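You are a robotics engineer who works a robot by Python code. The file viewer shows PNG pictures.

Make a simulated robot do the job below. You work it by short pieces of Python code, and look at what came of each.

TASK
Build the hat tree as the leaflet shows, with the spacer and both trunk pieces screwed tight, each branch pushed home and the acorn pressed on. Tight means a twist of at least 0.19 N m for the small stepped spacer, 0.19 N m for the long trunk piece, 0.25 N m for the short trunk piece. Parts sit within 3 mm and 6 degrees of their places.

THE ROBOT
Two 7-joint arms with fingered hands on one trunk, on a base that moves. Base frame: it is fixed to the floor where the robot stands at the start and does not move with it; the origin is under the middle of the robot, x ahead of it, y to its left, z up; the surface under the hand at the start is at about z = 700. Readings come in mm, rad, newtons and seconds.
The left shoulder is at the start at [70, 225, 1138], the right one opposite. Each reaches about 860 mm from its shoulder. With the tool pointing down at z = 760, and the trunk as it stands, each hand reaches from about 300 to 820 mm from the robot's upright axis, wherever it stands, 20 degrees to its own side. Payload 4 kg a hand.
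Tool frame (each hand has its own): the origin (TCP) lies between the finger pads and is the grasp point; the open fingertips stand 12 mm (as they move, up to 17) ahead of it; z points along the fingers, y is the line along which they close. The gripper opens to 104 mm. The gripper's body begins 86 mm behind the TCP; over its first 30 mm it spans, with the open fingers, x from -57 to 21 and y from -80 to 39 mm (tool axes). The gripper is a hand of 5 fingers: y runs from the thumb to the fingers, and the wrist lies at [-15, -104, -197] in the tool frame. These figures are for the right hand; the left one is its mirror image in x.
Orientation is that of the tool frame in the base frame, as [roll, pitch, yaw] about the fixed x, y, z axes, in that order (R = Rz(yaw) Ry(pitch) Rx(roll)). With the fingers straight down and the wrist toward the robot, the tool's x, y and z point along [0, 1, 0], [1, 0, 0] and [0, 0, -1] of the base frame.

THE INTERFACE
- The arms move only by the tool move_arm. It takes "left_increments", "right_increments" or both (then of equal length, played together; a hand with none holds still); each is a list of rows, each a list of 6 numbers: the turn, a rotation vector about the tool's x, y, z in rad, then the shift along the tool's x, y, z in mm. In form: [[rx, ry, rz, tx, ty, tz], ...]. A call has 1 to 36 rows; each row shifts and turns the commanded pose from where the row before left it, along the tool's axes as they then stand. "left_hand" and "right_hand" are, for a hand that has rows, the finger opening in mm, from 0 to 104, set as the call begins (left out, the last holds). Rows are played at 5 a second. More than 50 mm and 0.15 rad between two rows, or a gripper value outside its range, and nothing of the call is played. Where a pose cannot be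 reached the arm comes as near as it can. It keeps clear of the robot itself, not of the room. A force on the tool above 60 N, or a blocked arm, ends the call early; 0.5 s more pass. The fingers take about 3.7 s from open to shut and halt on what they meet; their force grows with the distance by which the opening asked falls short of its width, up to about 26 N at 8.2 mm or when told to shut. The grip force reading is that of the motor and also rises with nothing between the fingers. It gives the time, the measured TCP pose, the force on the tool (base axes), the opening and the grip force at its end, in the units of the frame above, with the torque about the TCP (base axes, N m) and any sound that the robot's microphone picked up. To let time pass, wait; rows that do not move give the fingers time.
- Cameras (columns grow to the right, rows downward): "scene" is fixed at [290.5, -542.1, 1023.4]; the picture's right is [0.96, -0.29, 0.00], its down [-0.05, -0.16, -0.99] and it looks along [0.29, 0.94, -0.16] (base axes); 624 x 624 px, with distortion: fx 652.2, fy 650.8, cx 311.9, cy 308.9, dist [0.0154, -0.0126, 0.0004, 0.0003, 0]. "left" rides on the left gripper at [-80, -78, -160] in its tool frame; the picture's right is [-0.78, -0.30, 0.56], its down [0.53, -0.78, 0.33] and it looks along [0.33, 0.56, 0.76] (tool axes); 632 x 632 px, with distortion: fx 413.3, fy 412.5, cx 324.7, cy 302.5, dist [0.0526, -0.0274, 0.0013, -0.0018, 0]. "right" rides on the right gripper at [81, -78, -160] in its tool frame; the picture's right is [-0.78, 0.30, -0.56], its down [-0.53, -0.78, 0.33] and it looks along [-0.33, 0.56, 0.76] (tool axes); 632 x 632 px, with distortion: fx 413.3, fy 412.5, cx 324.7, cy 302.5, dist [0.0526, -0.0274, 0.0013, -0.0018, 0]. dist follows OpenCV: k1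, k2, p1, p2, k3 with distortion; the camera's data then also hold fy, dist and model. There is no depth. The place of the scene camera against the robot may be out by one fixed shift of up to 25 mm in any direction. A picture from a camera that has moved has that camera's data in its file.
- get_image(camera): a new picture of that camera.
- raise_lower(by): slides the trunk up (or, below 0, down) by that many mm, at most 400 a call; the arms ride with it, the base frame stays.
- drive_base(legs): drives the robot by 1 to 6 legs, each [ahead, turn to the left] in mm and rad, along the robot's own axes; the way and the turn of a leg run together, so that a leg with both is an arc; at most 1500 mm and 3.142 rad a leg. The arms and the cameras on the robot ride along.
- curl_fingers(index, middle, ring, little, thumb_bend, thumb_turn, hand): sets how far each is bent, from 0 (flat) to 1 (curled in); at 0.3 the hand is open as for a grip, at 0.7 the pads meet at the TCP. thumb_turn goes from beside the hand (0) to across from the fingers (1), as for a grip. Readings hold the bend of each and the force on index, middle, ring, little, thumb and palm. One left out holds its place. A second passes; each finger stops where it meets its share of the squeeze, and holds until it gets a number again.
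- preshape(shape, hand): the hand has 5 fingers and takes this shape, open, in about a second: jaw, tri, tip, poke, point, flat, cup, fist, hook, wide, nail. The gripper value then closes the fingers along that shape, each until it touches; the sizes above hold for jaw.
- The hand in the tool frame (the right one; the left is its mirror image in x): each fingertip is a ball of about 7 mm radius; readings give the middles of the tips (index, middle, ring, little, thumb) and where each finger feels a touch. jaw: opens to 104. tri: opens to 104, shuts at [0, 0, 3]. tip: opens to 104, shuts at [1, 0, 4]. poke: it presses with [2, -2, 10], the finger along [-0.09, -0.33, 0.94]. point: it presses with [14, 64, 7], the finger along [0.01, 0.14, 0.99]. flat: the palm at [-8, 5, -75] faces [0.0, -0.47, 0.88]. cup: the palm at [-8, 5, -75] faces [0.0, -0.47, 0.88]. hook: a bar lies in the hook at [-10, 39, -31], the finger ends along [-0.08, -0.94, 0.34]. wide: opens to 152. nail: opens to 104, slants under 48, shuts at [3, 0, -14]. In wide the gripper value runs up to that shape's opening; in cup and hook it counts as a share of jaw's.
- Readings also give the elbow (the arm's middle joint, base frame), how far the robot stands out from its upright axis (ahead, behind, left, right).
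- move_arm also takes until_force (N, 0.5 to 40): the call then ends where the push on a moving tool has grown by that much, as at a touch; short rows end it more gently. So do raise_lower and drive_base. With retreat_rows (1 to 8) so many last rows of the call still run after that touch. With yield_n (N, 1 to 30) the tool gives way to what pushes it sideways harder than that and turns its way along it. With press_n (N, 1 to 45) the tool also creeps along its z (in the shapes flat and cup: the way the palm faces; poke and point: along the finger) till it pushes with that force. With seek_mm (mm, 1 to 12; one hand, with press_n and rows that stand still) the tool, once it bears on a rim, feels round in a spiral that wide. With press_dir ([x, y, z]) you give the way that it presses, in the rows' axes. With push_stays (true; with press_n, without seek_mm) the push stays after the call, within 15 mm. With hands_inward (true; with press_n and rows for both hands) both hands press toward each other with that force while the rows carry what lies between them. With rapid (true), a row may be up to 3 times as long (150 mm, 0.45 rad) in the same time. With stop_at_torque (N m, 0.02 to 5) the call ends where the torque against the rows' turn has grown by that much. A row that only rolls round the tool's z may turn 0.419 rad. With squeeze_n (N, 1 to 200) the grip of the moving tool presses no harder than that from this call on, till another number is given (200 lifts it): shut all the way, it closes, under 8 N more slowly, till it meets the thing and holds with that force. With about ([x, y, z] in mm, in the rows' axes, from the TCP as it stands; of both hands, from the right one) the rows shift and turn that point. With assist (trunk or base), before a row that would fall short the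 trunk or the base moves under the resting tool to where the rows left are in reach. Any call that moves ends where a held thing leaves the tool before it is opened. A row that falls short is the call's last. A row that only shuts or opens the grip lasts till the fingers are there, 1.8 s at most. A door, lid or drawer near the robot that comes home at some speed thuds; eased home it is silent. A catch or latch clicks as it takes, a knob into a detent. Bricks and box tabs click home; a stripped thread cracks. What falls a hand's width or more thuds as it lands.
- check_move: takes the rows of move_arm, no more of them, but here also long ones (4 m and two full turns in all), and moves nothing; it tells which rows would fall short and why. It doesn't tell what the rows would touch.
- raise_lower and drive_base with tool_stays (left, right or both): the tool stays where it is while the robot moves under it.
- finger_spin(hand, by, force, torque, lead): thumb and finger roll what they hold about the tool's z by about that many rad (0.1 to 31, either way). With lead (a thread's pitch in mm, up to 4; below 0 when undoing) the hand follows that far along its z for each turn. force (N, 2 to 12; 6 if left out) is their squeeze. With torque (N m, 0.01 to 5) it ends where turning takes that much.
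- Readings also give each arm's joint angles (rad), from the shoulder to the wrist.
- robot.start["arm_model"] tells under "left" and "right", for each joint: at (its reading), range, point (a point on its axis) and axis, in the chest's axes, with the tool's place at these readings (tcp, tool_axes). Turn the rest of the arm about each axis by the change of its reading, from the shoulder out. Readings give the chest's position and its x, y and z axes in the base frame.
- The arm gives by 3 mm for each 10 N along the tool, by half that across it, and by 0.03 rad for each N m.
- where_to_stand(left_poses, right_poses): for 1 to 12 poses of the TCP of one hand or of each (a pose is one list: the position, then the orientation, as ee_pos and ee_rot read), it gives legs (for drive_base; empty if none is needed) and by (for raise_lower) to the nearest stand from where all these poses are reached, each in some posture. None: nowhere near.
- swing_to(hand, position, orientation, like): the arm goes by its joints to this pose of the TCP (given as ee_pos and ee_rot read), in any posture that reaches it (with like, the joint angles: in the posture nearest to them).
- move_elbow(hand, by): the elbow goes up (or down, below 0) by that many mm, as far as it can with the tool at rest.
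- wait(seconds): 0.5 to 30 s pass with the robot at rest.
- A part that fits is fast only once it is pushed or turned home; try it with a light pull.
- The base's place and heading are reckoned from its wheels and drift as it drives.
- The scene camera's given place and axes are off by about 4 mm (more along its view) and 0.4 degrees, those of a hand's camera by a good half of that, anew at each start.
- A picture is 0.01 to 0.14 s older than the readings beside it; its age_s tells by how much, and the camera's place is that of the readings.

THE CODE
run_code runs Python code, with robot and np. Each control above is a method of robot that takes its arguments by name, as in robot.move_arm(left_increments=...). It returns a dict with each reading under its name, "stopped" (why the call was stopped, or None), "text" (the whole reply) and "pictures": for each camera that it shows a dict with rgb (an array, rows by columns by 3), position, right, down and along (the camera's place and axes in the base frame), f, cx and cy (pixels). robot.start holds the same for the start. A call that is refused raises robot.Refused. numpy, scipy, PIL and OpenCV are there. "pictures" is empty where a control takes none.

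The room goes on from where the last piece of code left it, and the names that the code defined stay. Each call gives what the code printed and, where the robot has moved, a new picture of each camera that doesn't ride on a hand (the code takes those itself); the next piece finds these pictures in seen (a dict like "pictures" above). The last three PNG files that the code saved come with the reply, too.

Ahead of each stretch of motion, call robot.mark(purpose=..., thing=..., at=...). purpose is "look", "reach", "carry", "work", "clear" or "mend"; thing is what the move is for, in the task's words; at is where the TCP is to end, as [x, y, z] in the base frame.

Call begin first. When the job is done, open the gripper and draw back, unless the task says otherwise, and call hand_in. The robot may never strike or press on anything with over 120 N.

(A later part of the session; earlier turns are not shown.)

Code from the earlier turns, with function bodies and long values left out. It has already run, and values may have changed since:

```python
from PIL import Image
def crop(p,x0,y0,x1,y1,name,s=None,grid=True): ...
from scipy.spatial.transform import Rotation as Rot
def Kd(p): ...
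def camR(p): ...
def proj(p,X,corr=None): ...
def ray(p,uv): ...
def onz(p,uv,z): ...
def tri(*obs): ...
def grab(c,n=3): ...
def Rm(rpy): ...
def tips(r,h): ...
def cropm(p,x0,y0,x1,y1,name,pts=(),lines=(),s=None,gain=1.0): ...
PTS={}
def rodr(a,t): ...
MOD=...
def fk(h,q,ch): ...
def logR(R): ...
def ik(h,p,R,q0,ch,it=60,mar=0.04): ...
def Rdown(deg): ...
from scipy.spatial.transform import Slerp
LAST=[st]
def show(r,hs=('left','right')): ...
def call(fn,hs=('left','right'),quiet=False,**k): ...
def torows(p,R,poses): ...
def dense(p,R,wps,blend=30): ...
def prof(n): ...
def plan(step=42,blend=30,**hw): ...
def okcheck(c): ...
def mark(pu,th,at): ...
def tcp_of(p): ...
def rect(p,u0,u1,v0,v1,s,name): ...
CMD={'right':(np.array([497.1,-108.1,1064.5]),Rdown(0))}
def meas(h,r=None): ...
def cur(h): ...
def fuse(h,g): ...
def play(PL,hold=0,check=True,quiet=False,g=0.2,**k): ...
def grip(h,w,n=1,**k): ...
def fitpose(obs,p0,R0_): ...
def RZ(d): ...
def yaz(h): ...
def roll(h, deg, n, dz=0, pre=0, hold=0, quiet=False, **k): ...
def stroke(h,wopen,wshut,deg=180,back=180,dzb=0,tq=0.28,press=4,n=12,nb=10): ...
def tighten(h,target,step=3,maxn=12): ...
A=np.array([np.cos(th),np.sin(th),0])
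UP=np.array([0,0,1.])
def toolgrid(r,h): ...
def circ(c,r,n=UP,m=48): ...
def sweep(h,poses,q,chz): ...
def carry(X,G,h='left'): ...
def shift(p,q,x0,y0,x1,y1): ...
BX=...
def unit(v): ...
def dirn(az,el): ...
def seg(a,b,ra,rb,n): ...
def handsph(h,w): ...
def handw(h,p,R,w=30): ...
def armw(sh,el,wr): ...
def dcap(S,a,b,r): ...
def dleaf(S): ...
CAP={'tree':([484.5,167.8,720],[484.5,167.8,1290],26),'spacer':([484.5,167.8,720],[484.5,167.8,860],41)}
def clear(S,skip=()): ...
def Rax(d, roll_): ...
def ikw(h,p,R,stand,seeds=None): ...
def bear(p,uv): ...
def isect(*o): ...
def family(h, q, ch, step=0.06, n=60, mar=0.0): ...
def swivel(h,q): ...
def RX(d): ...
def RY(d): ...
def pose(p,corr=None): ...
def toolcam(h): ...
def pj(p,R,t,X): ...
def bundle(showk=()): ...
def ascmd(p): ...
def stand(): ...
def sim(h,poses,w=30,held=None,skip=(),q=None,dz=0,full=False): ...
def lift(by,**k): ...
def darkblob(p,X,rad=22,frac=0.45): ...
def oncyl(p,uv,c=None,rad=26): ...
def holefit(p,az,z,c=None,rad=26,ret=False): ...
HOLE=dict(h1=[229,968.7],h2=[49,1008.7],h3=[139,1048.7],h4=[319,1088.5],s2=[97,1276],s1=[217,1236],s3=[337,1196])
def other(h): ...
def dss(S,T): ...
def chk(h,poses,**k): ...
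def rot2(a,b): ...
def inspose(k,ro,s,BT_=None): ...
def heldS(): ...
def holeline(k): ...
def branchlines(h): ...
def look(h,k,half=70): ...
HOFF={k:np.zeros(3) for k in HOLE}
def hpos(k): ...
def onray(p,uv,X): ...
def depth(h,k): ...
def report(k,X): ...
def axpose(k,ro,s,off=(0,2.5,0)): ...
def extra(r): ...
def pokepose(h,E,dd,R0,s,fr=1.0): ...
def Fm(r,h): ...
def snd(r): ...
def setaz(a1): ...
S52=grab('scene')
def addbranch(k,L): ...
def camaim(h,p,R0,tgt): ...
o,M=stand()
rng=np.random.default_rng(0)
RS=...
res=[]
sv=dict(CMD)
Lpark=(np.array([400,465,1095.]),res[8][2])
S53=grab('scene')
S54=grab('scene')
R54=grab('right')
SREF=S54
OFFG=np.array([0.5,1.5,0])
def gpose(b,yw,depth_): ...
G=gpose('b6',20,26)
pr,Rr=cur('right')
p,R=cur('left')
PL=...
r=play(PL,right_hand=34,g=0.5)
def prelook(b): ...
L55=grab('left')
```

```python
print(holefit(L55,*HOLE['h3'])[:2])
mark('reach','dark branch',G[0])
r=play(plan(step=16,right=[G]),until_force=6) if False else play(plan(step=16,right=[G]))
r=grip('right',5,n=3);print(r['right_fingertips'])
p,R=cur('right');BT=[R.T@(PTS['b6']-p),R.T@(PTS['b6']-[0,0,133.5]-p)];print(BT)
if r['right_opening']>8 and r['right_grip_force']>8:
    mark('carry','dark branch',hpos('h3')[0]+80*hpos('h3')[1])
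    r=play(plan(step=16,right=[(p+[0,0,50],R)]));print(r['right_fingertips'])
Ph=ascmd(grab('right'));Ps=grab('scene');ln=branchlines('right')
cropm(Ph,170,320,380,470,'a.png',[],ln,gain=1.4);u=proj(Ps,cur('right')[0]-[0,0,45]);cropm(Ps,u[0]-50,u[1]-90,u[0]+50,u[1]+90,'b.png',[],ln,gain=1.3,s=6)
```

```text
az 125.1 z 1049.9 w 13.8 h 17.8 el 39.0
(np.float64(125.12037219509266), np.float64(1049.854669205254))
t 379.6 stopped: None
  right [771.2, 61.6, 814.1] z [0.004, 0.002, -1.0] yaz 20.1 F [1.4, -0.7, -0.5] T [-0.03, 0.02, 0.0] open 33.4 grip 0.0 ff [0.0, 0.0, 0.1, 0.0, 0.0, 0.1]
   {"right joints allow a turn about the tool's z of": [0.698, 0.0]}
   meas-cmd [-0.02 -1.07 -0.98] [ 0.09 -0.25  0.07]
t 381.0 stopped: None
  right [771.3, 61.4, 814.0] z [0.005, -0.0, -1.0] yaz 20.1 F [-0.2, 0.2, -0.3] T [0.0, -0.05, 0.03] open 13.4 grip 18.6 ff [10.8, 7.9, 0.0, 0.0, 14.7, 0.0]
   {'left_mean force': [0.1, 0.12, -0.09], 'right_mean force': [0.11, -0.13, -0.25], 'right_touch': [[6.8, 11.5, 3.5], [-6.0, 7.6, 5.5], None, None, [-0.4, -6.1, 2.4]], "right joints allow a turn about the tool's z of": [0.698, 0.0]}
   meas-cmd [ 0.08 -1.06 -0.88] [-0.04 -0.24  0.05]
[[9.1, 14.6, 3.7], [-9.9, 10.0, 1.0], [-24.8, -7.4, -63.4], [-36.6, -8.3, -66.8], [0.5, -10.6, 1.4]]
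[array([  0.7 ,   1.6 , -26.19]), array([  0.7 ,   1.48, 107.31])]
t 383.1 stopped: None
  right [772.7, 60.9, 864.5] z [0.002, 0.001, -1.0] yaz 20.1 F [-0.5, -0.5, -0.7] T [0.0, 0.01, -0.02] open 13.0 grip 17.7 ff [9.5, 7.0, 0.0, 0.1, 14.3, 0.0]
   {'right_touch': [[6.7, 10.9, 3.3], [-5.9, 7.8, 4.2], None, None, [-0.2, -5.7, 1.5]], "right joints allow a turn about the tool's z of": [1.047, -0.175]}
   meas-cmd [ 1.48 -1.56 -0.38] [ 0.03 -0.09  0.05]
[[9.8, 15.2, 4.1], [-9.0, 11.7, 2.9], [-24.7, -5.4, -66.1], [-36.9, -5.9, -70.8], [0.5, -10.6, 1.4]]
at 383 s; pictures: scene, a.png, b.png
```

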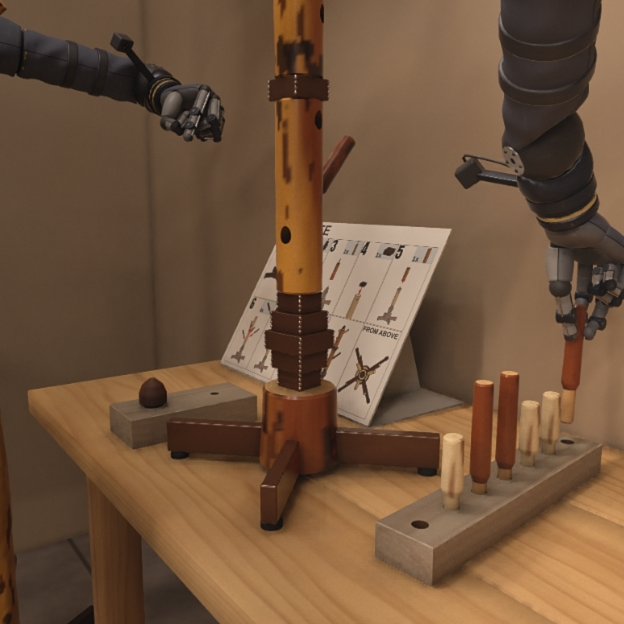

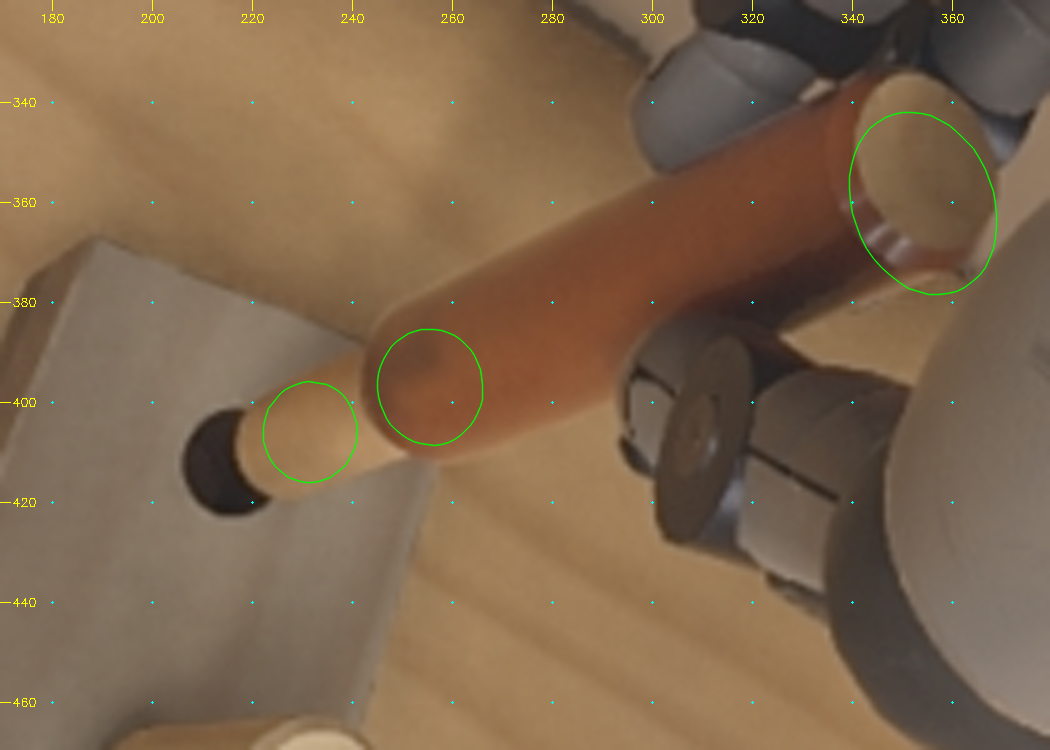

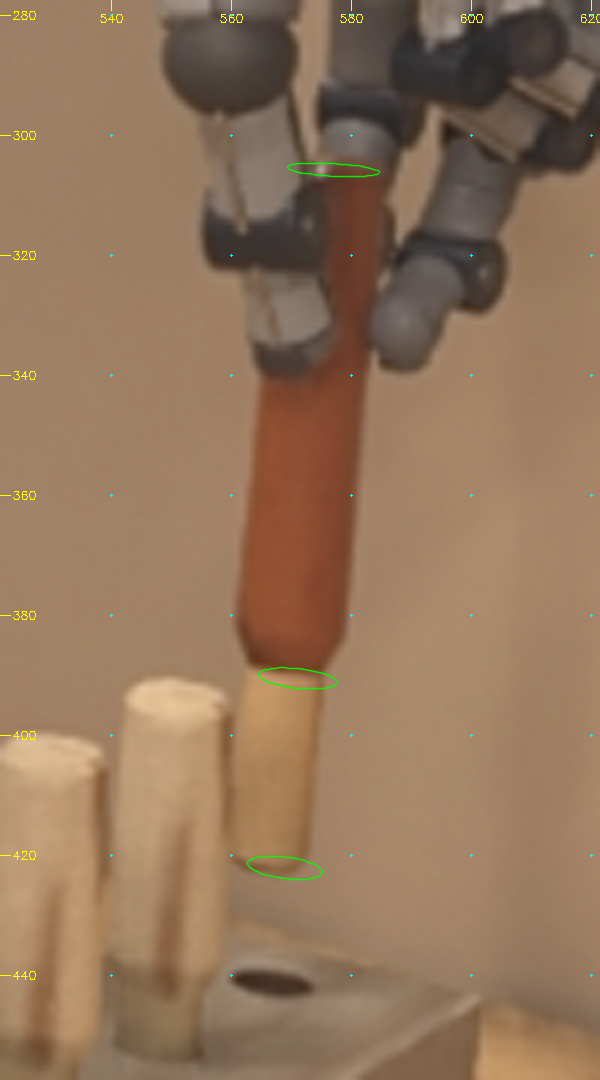

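```python
def toolpt(Ph,uv,z,h='right'):
    p,R=cur(h);o_,v=ray(Ph,uv);o_=R.T@(o_-p);v=R.T@v;return o_+v*(z-o_[2])/v[2]
BT=[toolpt(Ph,(355,352),-27),toolpt(Ph,(226.5,409),106.4)];print(BT)
p,R=cur('right')
for ro_ in (110,125,140,155):
    I=inspose('h3',ro_,22);I2=inspose('h3',ro_,50)
    Rm_=Slerp([0,1],Rot.from_matrix([R,I[1]]))
    W=[(p+[-10,-10,130],R),(np.array([520,-50,1110.]),Rm_(0.2).as_matrix()),(np.array([370,70,1190.]),Rm_(0.55).as_matrix()),(I2[0]+[-35,-45,15],Rm_(0.95).as_matrix()),I2,I]
    PLr=plan(blend=45,right=W);print(ro_,I[0]);o_=sim('right',PLr['right']+[inspose('h3',ro_,s) for s in (0,-30)],w=14,held=heldS(),skip=('b6',),full=ro_==125)
```

```text
[array([  1.99,   4.51, -27.  ]), array([  3.15,  -2.16, 106.4 ])]
110 [ 410.46  259.17 1137.38]
right 26 rows: err 0.0 margin 0.02 hand (29, 'collar') arm (17, 'tree') held (-25, 'tree') elbow [ 485.  -15. 1386.] sw 105 [ 1.7  -0.13 -1.8   1.59  1.43 -1.45  0.06]
125 [ 409.74  258.47 1137.48]
[770.27  60.9  881.02] e0 m0.57 (69, 'b5') (160, 'rsb') (25, 'b5') [ 516. -190. 1252.] [ 1.28  0.41 -2.    1.    0.88 -0.55  1.19]
[767.77  58.4  913.44] e0 m0.57 (78, 'wall') (150, 'rsb') (25, 'b5') [ 521. -207. 1274.] [ 1.35  0.47 -1.99  1.12  0.89 -0.61  1.2 ]
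[764.32  55.16 953.72] e0 m0.58 (83, 'wall') (135, 'rs') (49, 'b5') [ 524. -225. 1299.] [ 1.43  0.53 -1.99  1.25  0.92 -0.68  1.19]
[752.06  48.71 987.18] e0 m0.58 (96, 'wall') (116, 'rs') (75, 'b5') [ 523. -244. 1321.] [ 1.5   0.59 -1.99  1.38  0.92 -0.74  1.19]
[ 727.01   37.57 1010.78] e0 m0.57 (99, 'tree') (96, 'rs') (94, 'b3') [ 519. -268. 1338.] [ 1.56  0.66 -1.99  1.54  0.9  -0.81  1.22]
[ 693.01   23.17 1027.48] e0 m0.56 (79, 'tree') (77, 'rs') (84, 'b3') [ 511. -293. 1351.] [ 1.61  0.74 -2.01  1.72  0.86 -0.88  1.24]
[ 658.64    8.63 1043.88] e0 m0.54 (69, 'tree') (63, 'rs') (90, 'b3') [ 501. -316. 1362.] [ 1.66  0.82 -2.02  1.88  0.84 -0.95  1.26]
[ 624.26   -5.91 1060.27] e0 m0.48 (72, 'tree') (54, 'rs') (108, 'b2') [ 491. -336. 1371.] [ 1.71  0.88 -2.03  2.04  0.83 -1.02  1.26]
[ 589.88  -20.44 1076.67] e0 m0.33 (86, 'tree') (51, 'rs') (125, 'b2') [ 479. -355. 1379.] [ 1.76  0.95 -2.04  2.18  0.83 -1.09  1.25]
[ 555.54  -34.68 1093.06] e0 m0.20 (109, 'tree') (52, 'rs') (151, 'b2') [ 467. -372. 1385.] [ 1.81  1.01 -2.05  2.32  0.84 -1.16  1.25]
[ 522.58  -38.41 1109.25] e0 m0.09 (128, 'tree') (53, 'rs') (159, 'collar') [ 464. -374. 1394.] [ 1.86  1.01 -2.04  2.43  0.88 -1.24  1.24]
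[ 491.65  -26.68 1125.15] e0 m0.02 (113, 'tree') (55, 'rs') (144, 'collar') [ 476. -352. 1409.] [ 1.9   0.93 -2.    2.5   0.95 -1.32  1.27]
[ 462.18   -3.75 1140.84] e5 m0.00 (85, 'tree') (73, 'rs') (125, 'collar') [ 494. -309. 1430.] [ 1.93  0.78 -1.95  2.51  1.05 -1.39  1.31]
[ 432.79   19.76 1156.51] e4 m0.00 (69, 'tree') (110, 'rs') (109, 'tree') [ 504. -259. 1452.] [ 1.97  0.62 -1.87  2.51  1.17 -1.44  1.34]
[ 403.41   43.28 1172.18] e0 m0.02 (58, 'tree') (157, 'rs') (103, 'tree') [ 505. -208. 1474.] [ 2.01  0.46 -1.79  2.49  1.3  -1.48  1.35]
[ 380.8    69.3  1183.03] e0 m0.09 (57, 'tree') (168, 'tree') (101, 'tree') [ 500. -160. 1488.] [ 2.03  0.31 -1.73  2.43  1.4  -1.5   1.31]
[ 369.2    99.39 1186.05] e0 m0.19 (52, 'tree') (160, 'tree') (97, 'tree') [ 492. -119. 1493.] [ 2.03  0.18 -1.71  2.32  1.45 -1.5   1.21]
[ 366.68  132.85 1182.6 ] e0 m0.32 (50, 'tree') (143, 'tree') (79, 'collar') [ 484.  -83. 1489.] [ 2.02  0.07 -1.72  2.19  1.46 -1.49  1.07]
[ 364.89  166.58 1178.63] e0 m0.36 (63, 'tree') (130, 'tree') (64, 'collar') [ 473.  -50. 1483.] [ 2.   -0.04 -1.73  2.05  1.48 -1.49  0.91]
[ 363.79  200.25 1174.49] e0 m0.26 (83, 'tree') (119, 'tree') (50, 'collar') [ 461.  -19. 1473.] [ 1.97 -0.14 -1.73  1.91  1.49 -1.49  0.74]
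[ 371.21  233.05 1168.26] e0 m0.18 (92, 'tree') (103, 'tree') (38, 'collar') [ 452.    6. 1457.] [ 1.93 -0.22 -1.74  1.75  1.48 -1.51  0.57]
[ 388.25  256.88 1157.01] e0 m0.14 (90, 'collar') (83, 'tree') (29, 'tree') [ 451.   19. 1436.] [ 1.86 -0.26 -1.75  1.63  1.44 -1.51  0.43]
[ 403.98  265.5  1145.67] e0 m0.14 (81, 'collar') (66, 'tree') (22, 'tree') [ 454.   21. 1419.] [ 1.81 -0.26 -1.76  1.57  1.39 -1.52  0.36]
[ 409.74  258.47 1137.48] e0 m0.17 (71, 'collar') (56, 'tree') (13, 'tree') [ 462.   14. 1408.] [ 1.77 -0.23 -1.75  1.59  1.35 -1.53  0.36]
[ 420.1   245.82 1122.76] e0 m0.21 (53, 'collar') (42, 'tree') (-3, 'tree') [ 473.    2. 1397.] [ 1.73 -0.19 -1.77  1.63  1.31 -1.52  0.37]
[ 434.22  228.56 1102.69] e0 m0.27 (31, 'collar') (30, 'tree') (-25, 'tree') [ 484.  -14. 1386.] [ 1.7  -0.13 -1.81  1.68  1.26 -1.5   0.38]
right 26 rows: err 5.0 margin 0.00 hand (31, 'collar') arm (30, 'tree') held (-25, 'tree') elbow [ 484.  -14. 1386.] sw 105 [ 1.7  -0.13 -1.81  1.68  1.26 -1.5   0.38]
140 [ 408.91  257.9  1137.39]
right 25 rows: err 16.7 margin 0.00 hand (33, 'collar') arm (36, 'tree') held (-25, 'tree') elbow [ 481.   -6. 1373.] sw 104 [ 1.66 -0.16 -1.81  1.74  1.08 -1.62  0.66]
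155 [ 408.03  257.51 1137.1 ]
right 25 rows: err 24.3 margin 0.00 hand (37, 'collar') arm (45, 'tree') held (-25, 'tree') elbow [ 470.   10. 1375.] sw 106 [ 1.67 -0.22 -1.87  1.75  0.99 -1.73  0.94]
at 383 s; pictures: none, as the robot has not moved
```

```python
import time,io,contextlib
def qsim(h,poses,w,held,skip,dz=0,q=None):
    o,M=stand();o=o+[0,0,dz];q=np.array(LAST[0][h+'_joint angles'] if q is None else q,float);m=MOD[h];lo=m['rng'][:,0];hi=m['rng'][:,1];HS=handsph(h,w);out=[]
    C=[v for k,v in CAP.items() if k not in skip];Ca=np.array([c[0] for c in C],float);Cb=np.array([c[1] for c in C],float)-Ca;Cr=np.array([c[2] for c in C],float);T=other(h)
    def cl(S):
        v=S[:,None,:3]-Ca;t=np.clip((v*Cb).sum(-1)/(Cb*Cb).sum(-1),0,1);dd=np.linalg.norm(v-t[...,None]*Cb,axis=-1)-Cr-S[:,3:4]
        return min(dd.min(),(880-S[:,:3]@A-S[:,3]).min(),(np.linalg.norm(S[:,None,:3]-T[:,:3],axis=-1)-T[:,3]-S[:,3:4]).min())
    for p,R in poses:
        pl=M.T@(p-o);Rl=M.T@R
        for k in range(4):
            pp,RR,Ps,As=fk(h,q,[0,0,0]);e=np.r_[(pl-pp)/300,logR(Rl@RR.T)]
            if k==3: break
            J=np.vstack([np.cross(As,pp-Ps).T/300,As.T]);Ji=J.T@np.linalg.inv(J@J.T+1e-4*np.eye(6))
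            push=np.maximum(0,0.3-(q-lo))-np.maximum(0,0.3-(hi-q));dq=Ji@e+(np.eye(7)-Ji@J)@(0.6*push);dq*=min(1,0.4/max(np.abs(dq).max(),1e-9));q=q+dq
        Pw=Ps@M.T+o
        out.append([np.linalg.norm(e)*300,np.minimum(q-lo,hi-q).min(),cl(np.c_[HS[:,:3]@R.T+p,HS[:,3]]),cl(armw(Pw[1],Pw[3],Pw[5])),cl(np.c_[held[:,:3]@R.T+p,held[:,3]]) if held is not None else 999])
    return np.array(out),q
def optpath(h,pre,mid,post,w=14,held=None,skip=(),T=25,blend=45,seed=0,dz=0):
    rg=np.random.default_rng(seed)
    def cost(mid):
        PL=plan(blend=blend,**{h:pre+mid+post})[h];O,q=qsim(h,PL,w,held,skip,dz);L=dense(*cur(h),pre+mid+post,blend)[1]
        rl=lambda x:np.maximum(0,x)
        return L+20*rl(O[:,0]-1).sum()+(6000*rl(0.25-O[:,1])**2+0.15*rl(55-O[:,2])**2+0.12*rl(70-O[:,3])**2+0.15*rl(50-O[:,4])**2).sum()
    best=cost(mid);c0=best;t0=time.time();n=0
    while time.time()-t0<T:
        n+=1;m2=list(mid);sc=rg.choice([0.4,1])
        for i in range(len(mid)):
            if rg.random()<0.5 or len(mid)==1: m2[i]=(mid[i][0]+sc*rg.normal(0,22,3),Rot.from_rotvec(sc*rg.normal(0,0.1,3)).as_matrix()@mid[i][1])
        c=cost(m2)
        if c<best: best,mid=c,m2
    print('opt',n,round(c0),round(best),[m[0].round() for m in mid]);return pre+mid+post
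ro=135;I=inspose('h3',ro,22);I2=inspose('h3',ro,48);Rm_=Slerp([0,1],Rot.from_matrix([R,I[1]]))
W=optpath('right',[(p+[0,0,90],R)],[(np.array([690,0,1030.]),R),(np.array([490,0,1030.]),Rdown(30)),(np.array([350,130,1100.]),Rm_(0.5).as_matrix())],[I2,I],held=heldS(),skip=('b6',),T=40)
PL=plan(blend=45,right=W);o_=sim('right',PL['right']+[inspose('h3',ro,s) for s in (0,-30)],w=14,held=heldS(),skip=('b6',),full=True);o_=chk('right',PL['right'],w=14,held=heldS(),skip=('b6',))
```

```text
opt 671 2847 1656 [array([ 627.,  -16., 1006.]), array([ 418.,    2., 1024.]), array([ 312.,  119., 1095.])]
[771.51  62.15 880.99] e0 m0.57 (70, 'b5') (162, 'rsb') (27, 'b5') [ 516. -188. 1252.] [ 1.28  0.4  -2.    0.99  0.89 -0.54  1.18]
[771.18  61.97 913.09] e0 m0.57 (74, 'wall') (155, 'rsb') (29, 'b5') [ 521. -201. 1273.] [ 1.34  0.45 -1.99  1.1   0.91 -0.6   1.18]
[761.4   56.64 945.38] e0 m0.57 (85, 'wall') (139, 'rs') (41, 'b5') [ 524. -220. 1296.] [ 1.42  0.51 -2.    1.24  0.88 -0.68  1.2 ]
[737.89  43.86 966.2 ] e0 m0.54 (91, 'collar') (117, 'rs') (53, 'b5') [ 523. -243. 1314.] [ 1.48  0.58 -2.02  1.43  0.8  -0.76  1.24]
[704.47  25.69 978.73] e0 m0.51 (64, 'collar') (97, 'rs') (58, 'b3') [ 519. -266. 1327.] [ 1.52  0.66 -2.06  1.62  0.69 -0.87  1.28]
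[670.55   7.25 990.84] e0 m0.47 (52, 'collar') (82, 'rs') (49, 'b3') [ 513. -286. 1338.] [ 1.57  0.72 -2.09  1.81  0.61 -0.97  1.29]
[ 635.47   -7.17 1001.33] e0 m0.44 (54, 'collar') (74, 'rs') (59, 'b3') [ 509. -297. 1346.] [ 1.6   0.75 -2.13  1.96  0.57 -1.08  1.29]
[ 597.86  -12.65 1008.25] e0 m0.43 (58, 'collar') (77, 'rs') (63, 'b2') [ 511. -293. 1353.] [ 1.63  0.74 -2.14  2.07  0.61 -1.2   1.29]
[ 558.03  -10.38 1012.07] e0 m0.38 (60, 'collar') (90, 'rs') (81, 'b2') [ 517. -275. 1356.] [ 1.64  0.68 -2.13  2.14  0.72 -1.31  1.31]
[ 517.85   -6.87 1015.38] e0 m0.33 (68, 'collar') (93, 'tree') (114, 'b2') [ 523. -252. 1357.] [ 1.64  0.61 -2.1   2.18  0.84 -1.41  1.35]
[ 477.67   -3.35 1018.7 ] e0 m0.30 (71, 'collar') (85, 'tree') (118, 'tree') [ 527. -227. 1355.] [ 1.62  0.53 -2.07  2.21  0.96 -1.5   1.4 ]
[ 439.34    3.02 1023.61] e0 m0.28 (64, 'collar') (84, 'tree') (116, 'tree') [ 530. -200. 1351.] [ 1.61  0.45 -2.03  2.23  1.08 -1.57  1.45]
[ 406.99   18.63 1033.66] e0 m0.27 (59, 'collar') (90, 'tree') (113, 'tree') [ 531. -173. 1351.] [ 1.6   0.37 -1.98  2.25  1.16 -1.59  1.47]
[ 380.61   43.47 1048.85] e0 m0.25 (54, 'collar') (97, 'tree') (110, 'tree') [ 529. -147. 1355.] [ 1.61  0.3  -1.92  2.26  1.21 -1.59  1.44]
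[ 355.81   70.76 1065.39] e0 m0.25 (54, 'collar') (100, 'tree') (111, 'collar') [ 526. -121. 1361.] [ 1.62  0.22 -1.85  2.26  1.25 -1.57  1.4 ]
[ 333.06   98.34 1081.78] e0 m0.27 (64, 'collar') (100, 'tree') (118, 'collar') [ 520.  -95. 1367.] [ 1.64  0.14 -1.79  2.24  1.29 -1.56  1.34]
[ 325.34  128.09 1096.97] e0 m0.34 (73, 'collar') (91, 'tree') (121, 'collar') [ 511.  -69. 1376.] [ 1.66  0.06 -1.74  2.17  1.33 -1.55  1.24]
[ 335.05  160.38 1110.78] e0 m0.37 (73, 'collar') (82, 'tree') (110, 'collar') [ 499.  -43. 1389.] [ 1.7  -0.03 -1.72  2.05  1.35 -1.57  1.1 ]
[ 353.49  193.93 1123.9 ] e0 m0.29 (79, 'tree') (73, 'tree') (82, 'tree') [ 485.  -19. 1401.] [ 1.74 -0.11 -1.72  1.92  1.35 -1.59  0.94]
[ 371.93  227.48 1137.03] e0 m0.21 (82, 'collar') (70, 'tree') (48, 'tree') [ 470.    3. 1407.] [ 1.76 -0.2  -1.72  1.78  1.33 -1.61  0.77]
[ 390.45  253.6  1144.89] e0 m0.15 (84, 'collar') (66, 'tree') (29, 'tree') [ 459.   19. 1406.] [ 1.76 -0.25 -1.72  1.66  1.28 -1.63  0.63]
[ 403.48  265.06 1145.57] e0 m0.13 (82, 'collar') (60, 'tree') (22, 'tree') [ 456.   24. 1400.] [ 1.74 -0.27 -1.72  1.61  1.24 -1.64  0.54]
[ 409.2   258.07 1137.44] e0 m0.16 (72, 'collar') (52, 'tree') (13, 'tree') [ 463.   17. 1390.] [ 1.71 -0.24 -1.72  1.63  1.2  -1.64  0.54]
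[ 419.55  245.42 1122.72] e0 m0.20 (54, 'collar') (42, 'tree') (-3, 'tree') [ 473.    5. 1378.] [ 1.67 -0.2  -1.74  1.68  1.16 -1.64  0.55]
[ 433.67  228.17 1102.65] e0 m0.26 (32, 'collar') (32, 'tree') (-25, 'tree') [ 485.  -12. 1367.] [ 1.64 -0.14 -1.78  1.72  1.11 -1.61  0.55]
right 25 rows: err 0.0 margin 0.13 hand (32, 'collar') arm (32, 'tree') held (-25, 'tree') elbow [ 485.  -12. 1367.] sw 101 [ 1.64 -0.14 -1.78  1.72  1.11 -1.61  0.55]
right 23 rows: err 0.0 margin 0.13 hand (52, 'collar') arm (52, 'tree') held (13, 'tree') elbow [ 463.   17. 1390.] sw 103 [ 1.71 -0.24 -1.72  1.63  1.2  -1.64  0.54]
  other arm 98
   every row is in reach
at 383 s; pictures: scene
```

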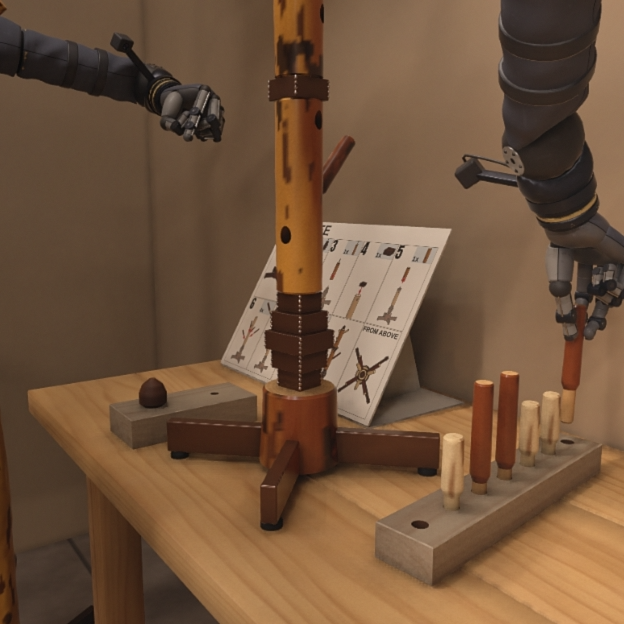

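```python
CAP.pop('b6',None)
mark('carry','dark branch',I[0])
r=play(PL,g=0.4);print(r['right_elbow'],r['right_joint angles'],r['right_fingertips'],r['chest position'])
Ph,Pg,Ps=look('right','h3',half=45)
def treecheck(Ps):
    out={}
    for k in ('foot','hub','spedge','hole','shortpat'):
        try: s_,c_=shift(SREF,Ps,*BX[k]);out[k]=(s_.tolist(),c_)
        except Exception: out[k]=None
    print(out)
treecheck(Ps)
```

```text
t 388.2 stopped: None
  right [410.5, 256.4, 1137.0] z [0.487, -0.535, -0.691] yaz 75.0 F [-0.2, -0.4, 0.1] T [0.01, 0.04, -0.02] open 12.8 grip 16.5 ff [10.5, 6.6, 0.1, 0.0, 12.2, 0.1]
   {'right_touch': [[6.4, 10.9, 3.0], [-4.6, 7.5, 4.5], None, None, [-0.5, -7.4, 1.5]], "right joints allow a turn about the tool's z of": [0.698, -1.222]}
   meas-cmd [ 1.3  -1.67 -0.44] [-0.04  0.13 -0.18]
[464.3, 12.5, 1368.8] [1.628, -0.23, -1.672, 1.632, 1.124, -1.712, 0.508] [[8.7, 13.8, 2.2], [-9.0, 11.7, 2.9], [-24.7, -4.1, -65.6], [-36.9, -5.9, -70.8], [0.4, -11.3, 2.1]] [60.6, 9.4, 1350.6]
{'foot': ([-0.02, -0.01], 0.997), 'hub': ([0.0, -0.05], 0.992), 'spedge': ([0.01, 0.01], 0.999), 'hole': ([0.02, -0.02], 1.0), 'shortpat': ([-0.01, -0.08], 0.989)}
at 388 s; pictures: scene, a.png, b.png, c.png
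```

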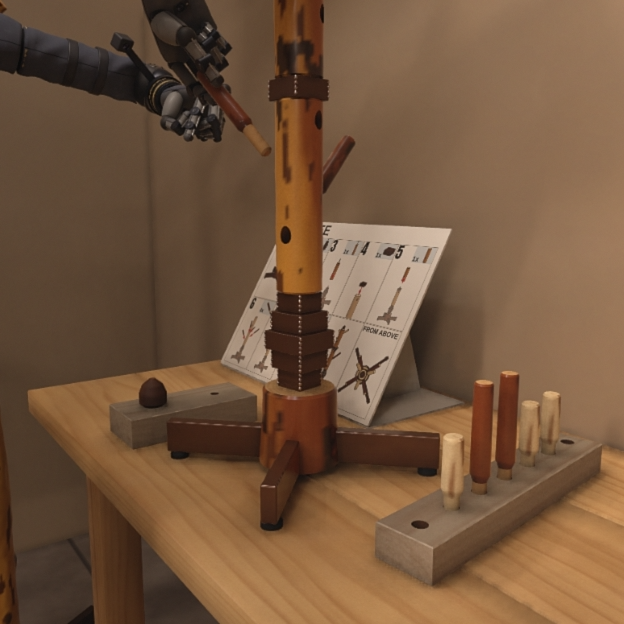

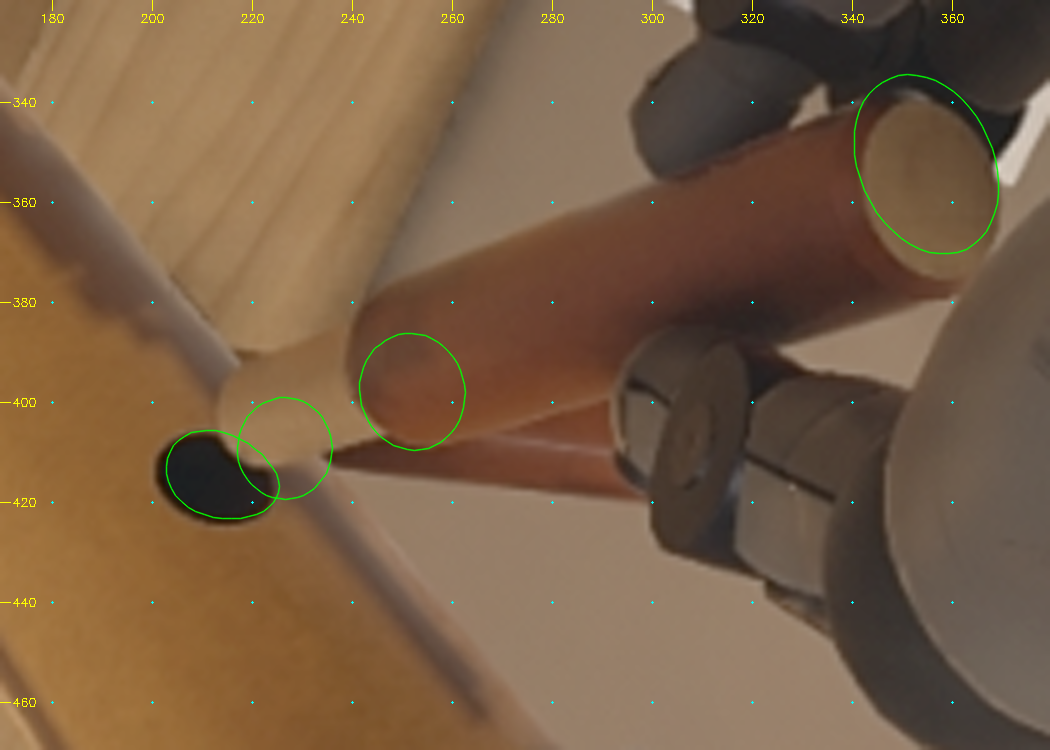

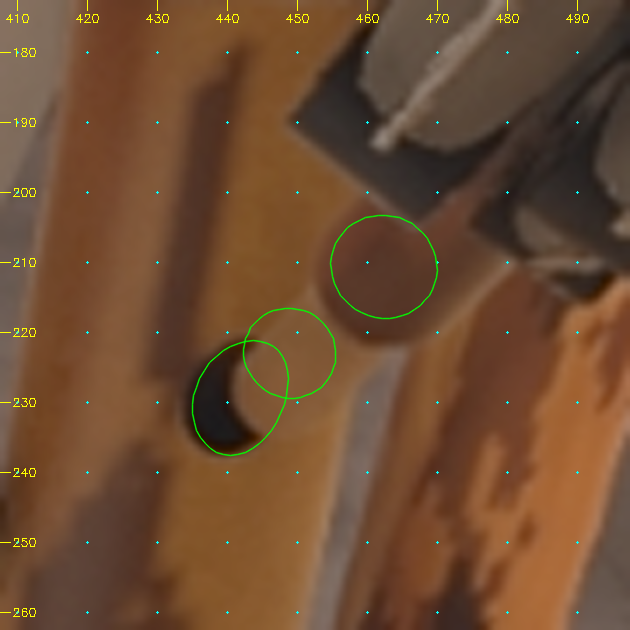

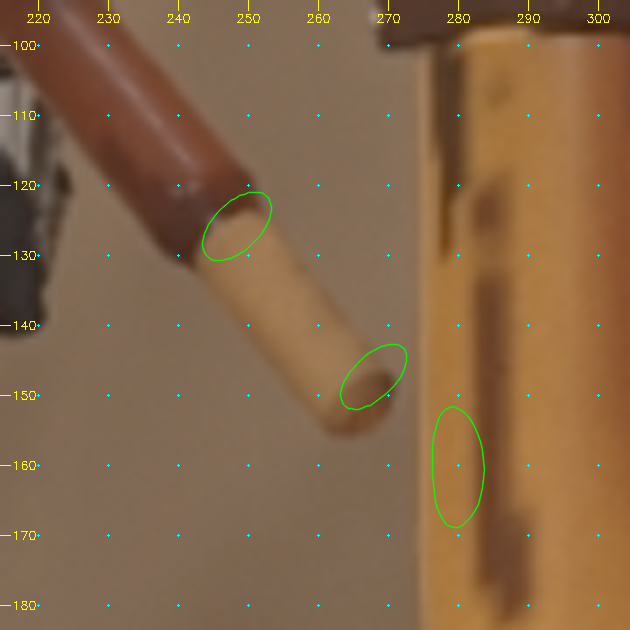

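```python
Ph2=ascmd(grab('right',1));print(shift(Ph,Ph2,335,335,375,380),shift(Ph,Ph2,228,378,262,412))
X,e=tri((Ph,(223,401.7)),(Ps,(265.6,150.8)),(Pg,(447.3,228)));p,R=cur('right');print(R.T@(X-p),e,toolpt(Ph,(223,401.7),106.4),toolpt(Ph,(356,357.5),-27))
print(oncyl(Ph,(212.6,414.8)))
print({k:v for k,v in Ph2.items() if k not in('rgb',)})
```

```text
(array([0.  , 0.01]), 0.999) (array([-0.02, -0.02]), 0.999)
[  6.62   1.47 107.66] [[0.7, 0.1], [0.5, 0.7], [1.2, 0.2]] [  7.41   0.95 106.4 ] [  0.75   2.5  -27.  ]
(np.float64(131.97805314961997), np.float64(1048.9445520234588))
{'position': array([ 246.3 ,  270.39, 1243.27]), 'right': array([0.45, 0.61, 0.65]), 'down': array([ 0.44, -0.79,  0.44]), 'along': array([ 0.78,  0.09, -0.62]), 'f': 413.3, 'cx': 324.7, 'cy': 302.5, 'fy': 412.5, 'dist': array([ 0.05, -0.03,  0.  , -0.  ,  0.  ]), 'model': 'radial', 'age_s': 0.019, 'name': 'right'}
at 388 s; pictures: none, as the robot has not moved
```

```python
def sethole(k,Ph,uv):
    az,z=oncyl(Ph,uv);HOFF[k]=26*(dirn(az,0)-dirn(HOLE[k][0],0))+[0,0,z-HOLE[k][1]];print('HOFF',HOFF[k])
BT=[toolpt(Ph,(356,357.5),-27),toolpt(Ph,(223,401.7),107.3)];sethole('h3',Ph,(212.6,414.8))
mark('work','dark branch',inspose('h3',ro,-28)[0])
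r=play(plan(step=12,right=[inspose('h3',ro,13)]),g=0)
Ph,Pg,Ps=look('right','h3',half=45)
```

```text
HOFF [-0.92 -0.79  0.24]
t 389.2 stopped: None
  right [414.0, 252.9, 1130.8] z [0.512, -0.564, -0.647] yaz 73.6 F [0.0, 0.3, 0.6] T [-0.04, 0.01, 0.02] open 12.7 grip 17.5 ff [9.9, 5.4, 0.0, 0.0, 12.9, 0.0]
   {'right_touch': [[7.8, 10.2, 2.9], [-6.4, 7.7, 4.1], None, None, [0.3, -6.5, 2.1]], "right joints allow a turn about the tool's z of": [0.524, -1.047]}
   meas-cmd [ 1.94 -0.57 -1.02] [-0.22  0.12  0.1 ]
at 389 s; pictures: scene, a.png, b.png, c.png
```

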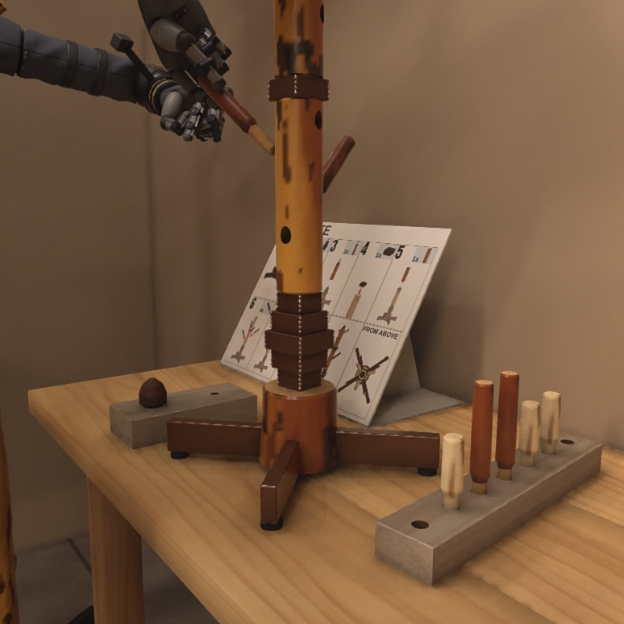

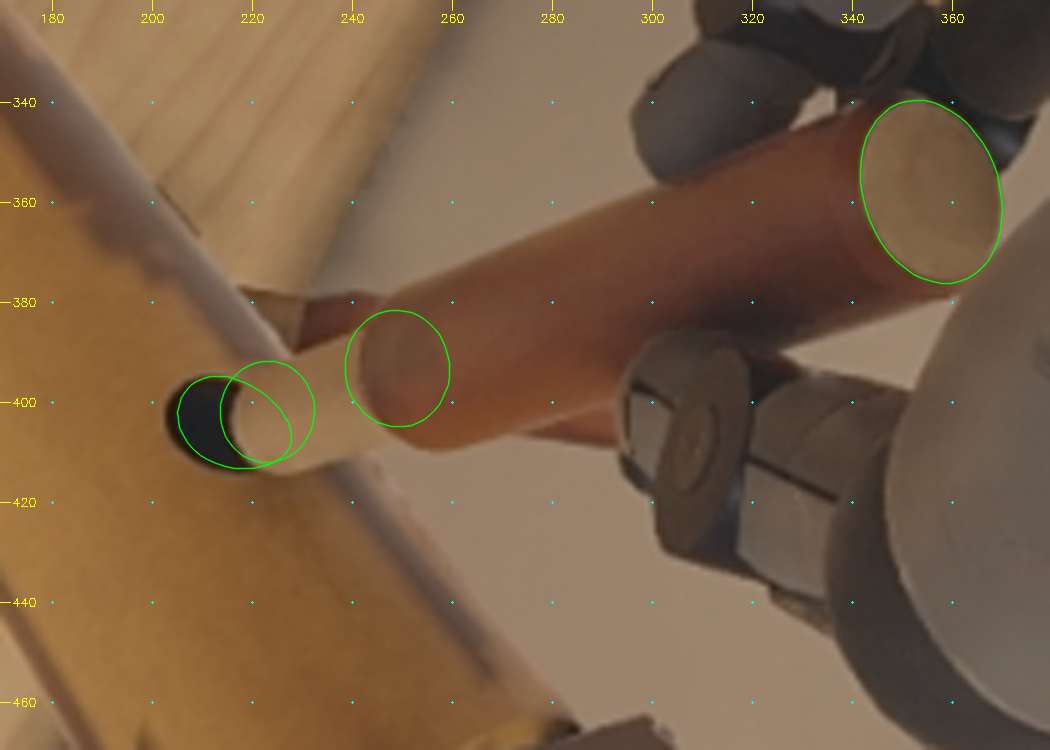

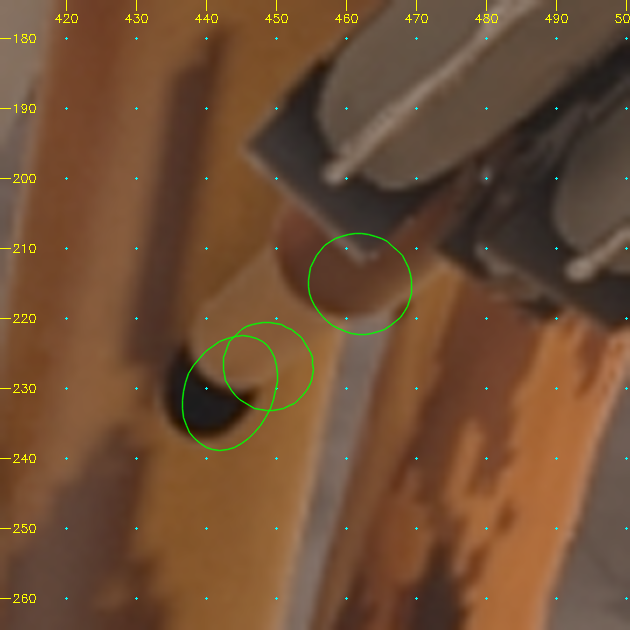

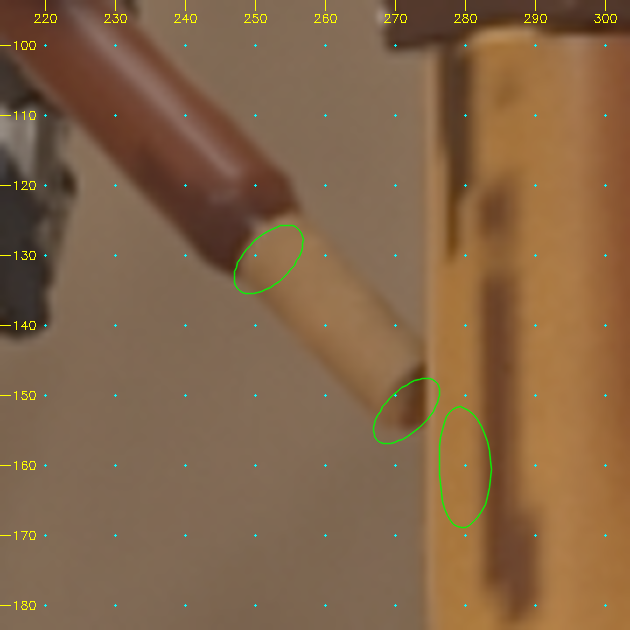

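```python
def insert(k,dup=0,dtg=0,s0=13,s1=-33,h='right',uf=6):
    hp,d=hpos(k);tg=unit(np.cross(UP,d));up=np.cross(d,tg);p,R=cur(h);c=dup*up+dtg*tg
    ss=list(np.arange(s0-1.5,s1,-3.2))+[s1]
    r=play({h:[(p+c+(s-s0)*d,R) for s in ss]},hold=2,check=False,quiet=True,g=0,until_force=uf);print(r['stopped'],snd(r));s=depth(h,k);return r,s
r,s=insert('h3',dup=-2.0,dtg=0.3)
Ph,Pg,Ps=look('right','h3',half=45);treecheck(Ps)
```

```text
stopped in row 10 (right hand): the force on the tool changed by as much as was asked; the commanded pose now lies on the row's line, as far along as the tool got []
  tip s -10.1 lat [-2.06  1.19 -2.47] F along -0.8 F lat [0.52 0.26 0.14] []
{'foot': ([-0.03, -0.02], 0.997), 'hub': ([0.01, -0.02], 0.991), 'spedge': ([0.01, 0.02], 0.998), 'hole': ([-0.02, -0.03], 1.0), 'shortpat': ([-0.01, -0.05], 0.979)}
at 392 s; pictures: scene, a.png, b.png, c.png
```

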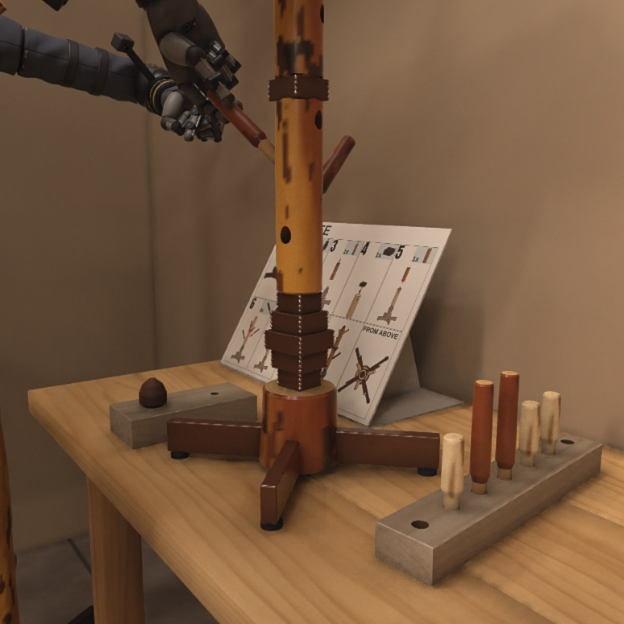

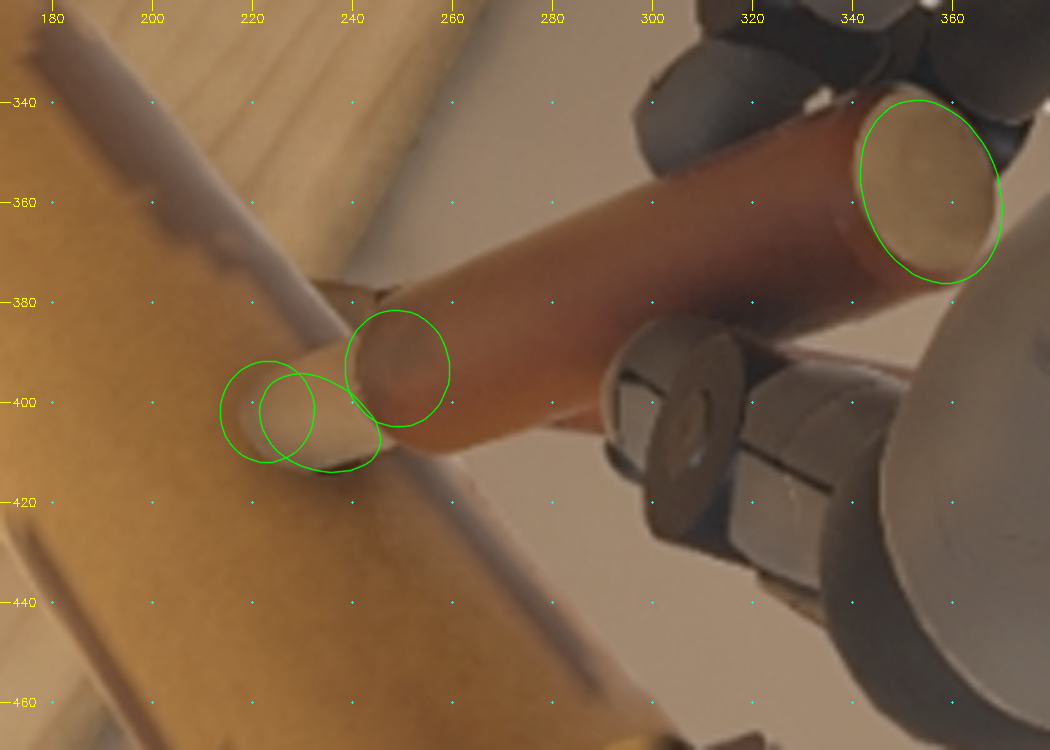

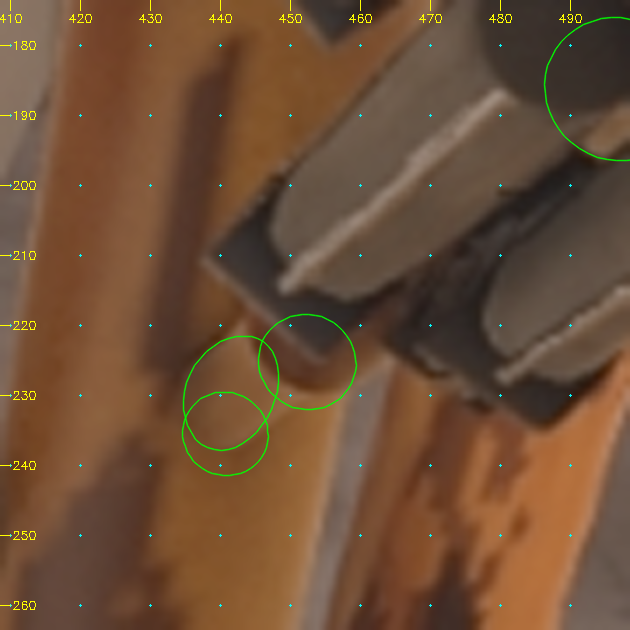

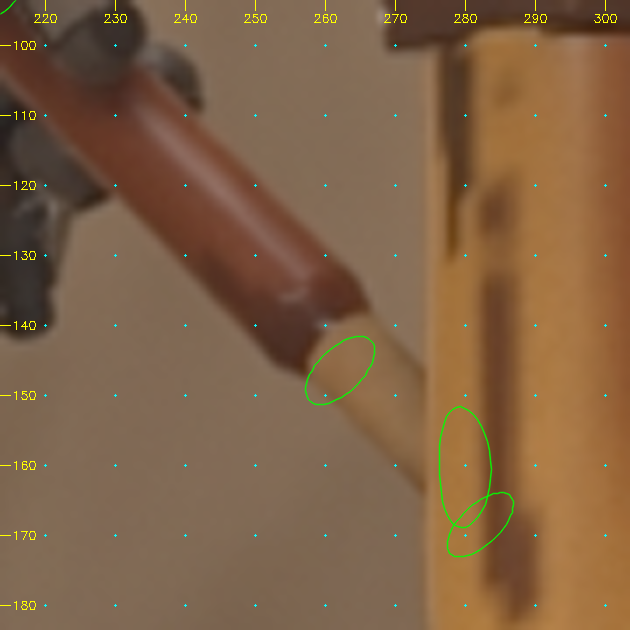

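```python
hp,d=hpos('h3');tg=unit(np.cross(UP,d));up=np.cross(d,tg);p,R=cur('right')
B_=[toolpt(Ph,(355,355.5),-27),toolpt(Ph,(227,404.5),107.3)];v=unit(R@(B_[0]-B_[1]));print(B_,np.degrees([v@up,v@tg]))
r=play({'right':[(p+1.0*d+2.5*up,R)]+[(p+2.5*up-s*d,R) for s in (1,3.5,6,9,12,15,18,21,23.5,25)]},hold=2,check=False,quiet=True,g=0,until_force=6);print(r['stopped'],snd(r));s=depth('right','h3')
Ph,Pg,Ps=look('right','h3',half=45);treecheck(Ps)
```

```text
[array([  1.49,   3.05, -27.  ]), array([  3.89,   0.82, 107.3 ])] [-1.5   0.92]
None []
  tip s -30.1 lat [-0.03  1.75 -1.52] F along 4.6 F lat [0.76 0.2  0.36] []
{'foot': ([-0.01, -0.02], 0.997), 'hub': ([0.03, -0.01], 0.991), 'spedge': ([0.03, 0.0], 0.996), 'hole': ([0.05, -0.02], 1.0), 'shortpat': ([0.2, -0.08], 0.977)}
at 395 s; pictures: scene, a.png, b.png, c.png
```

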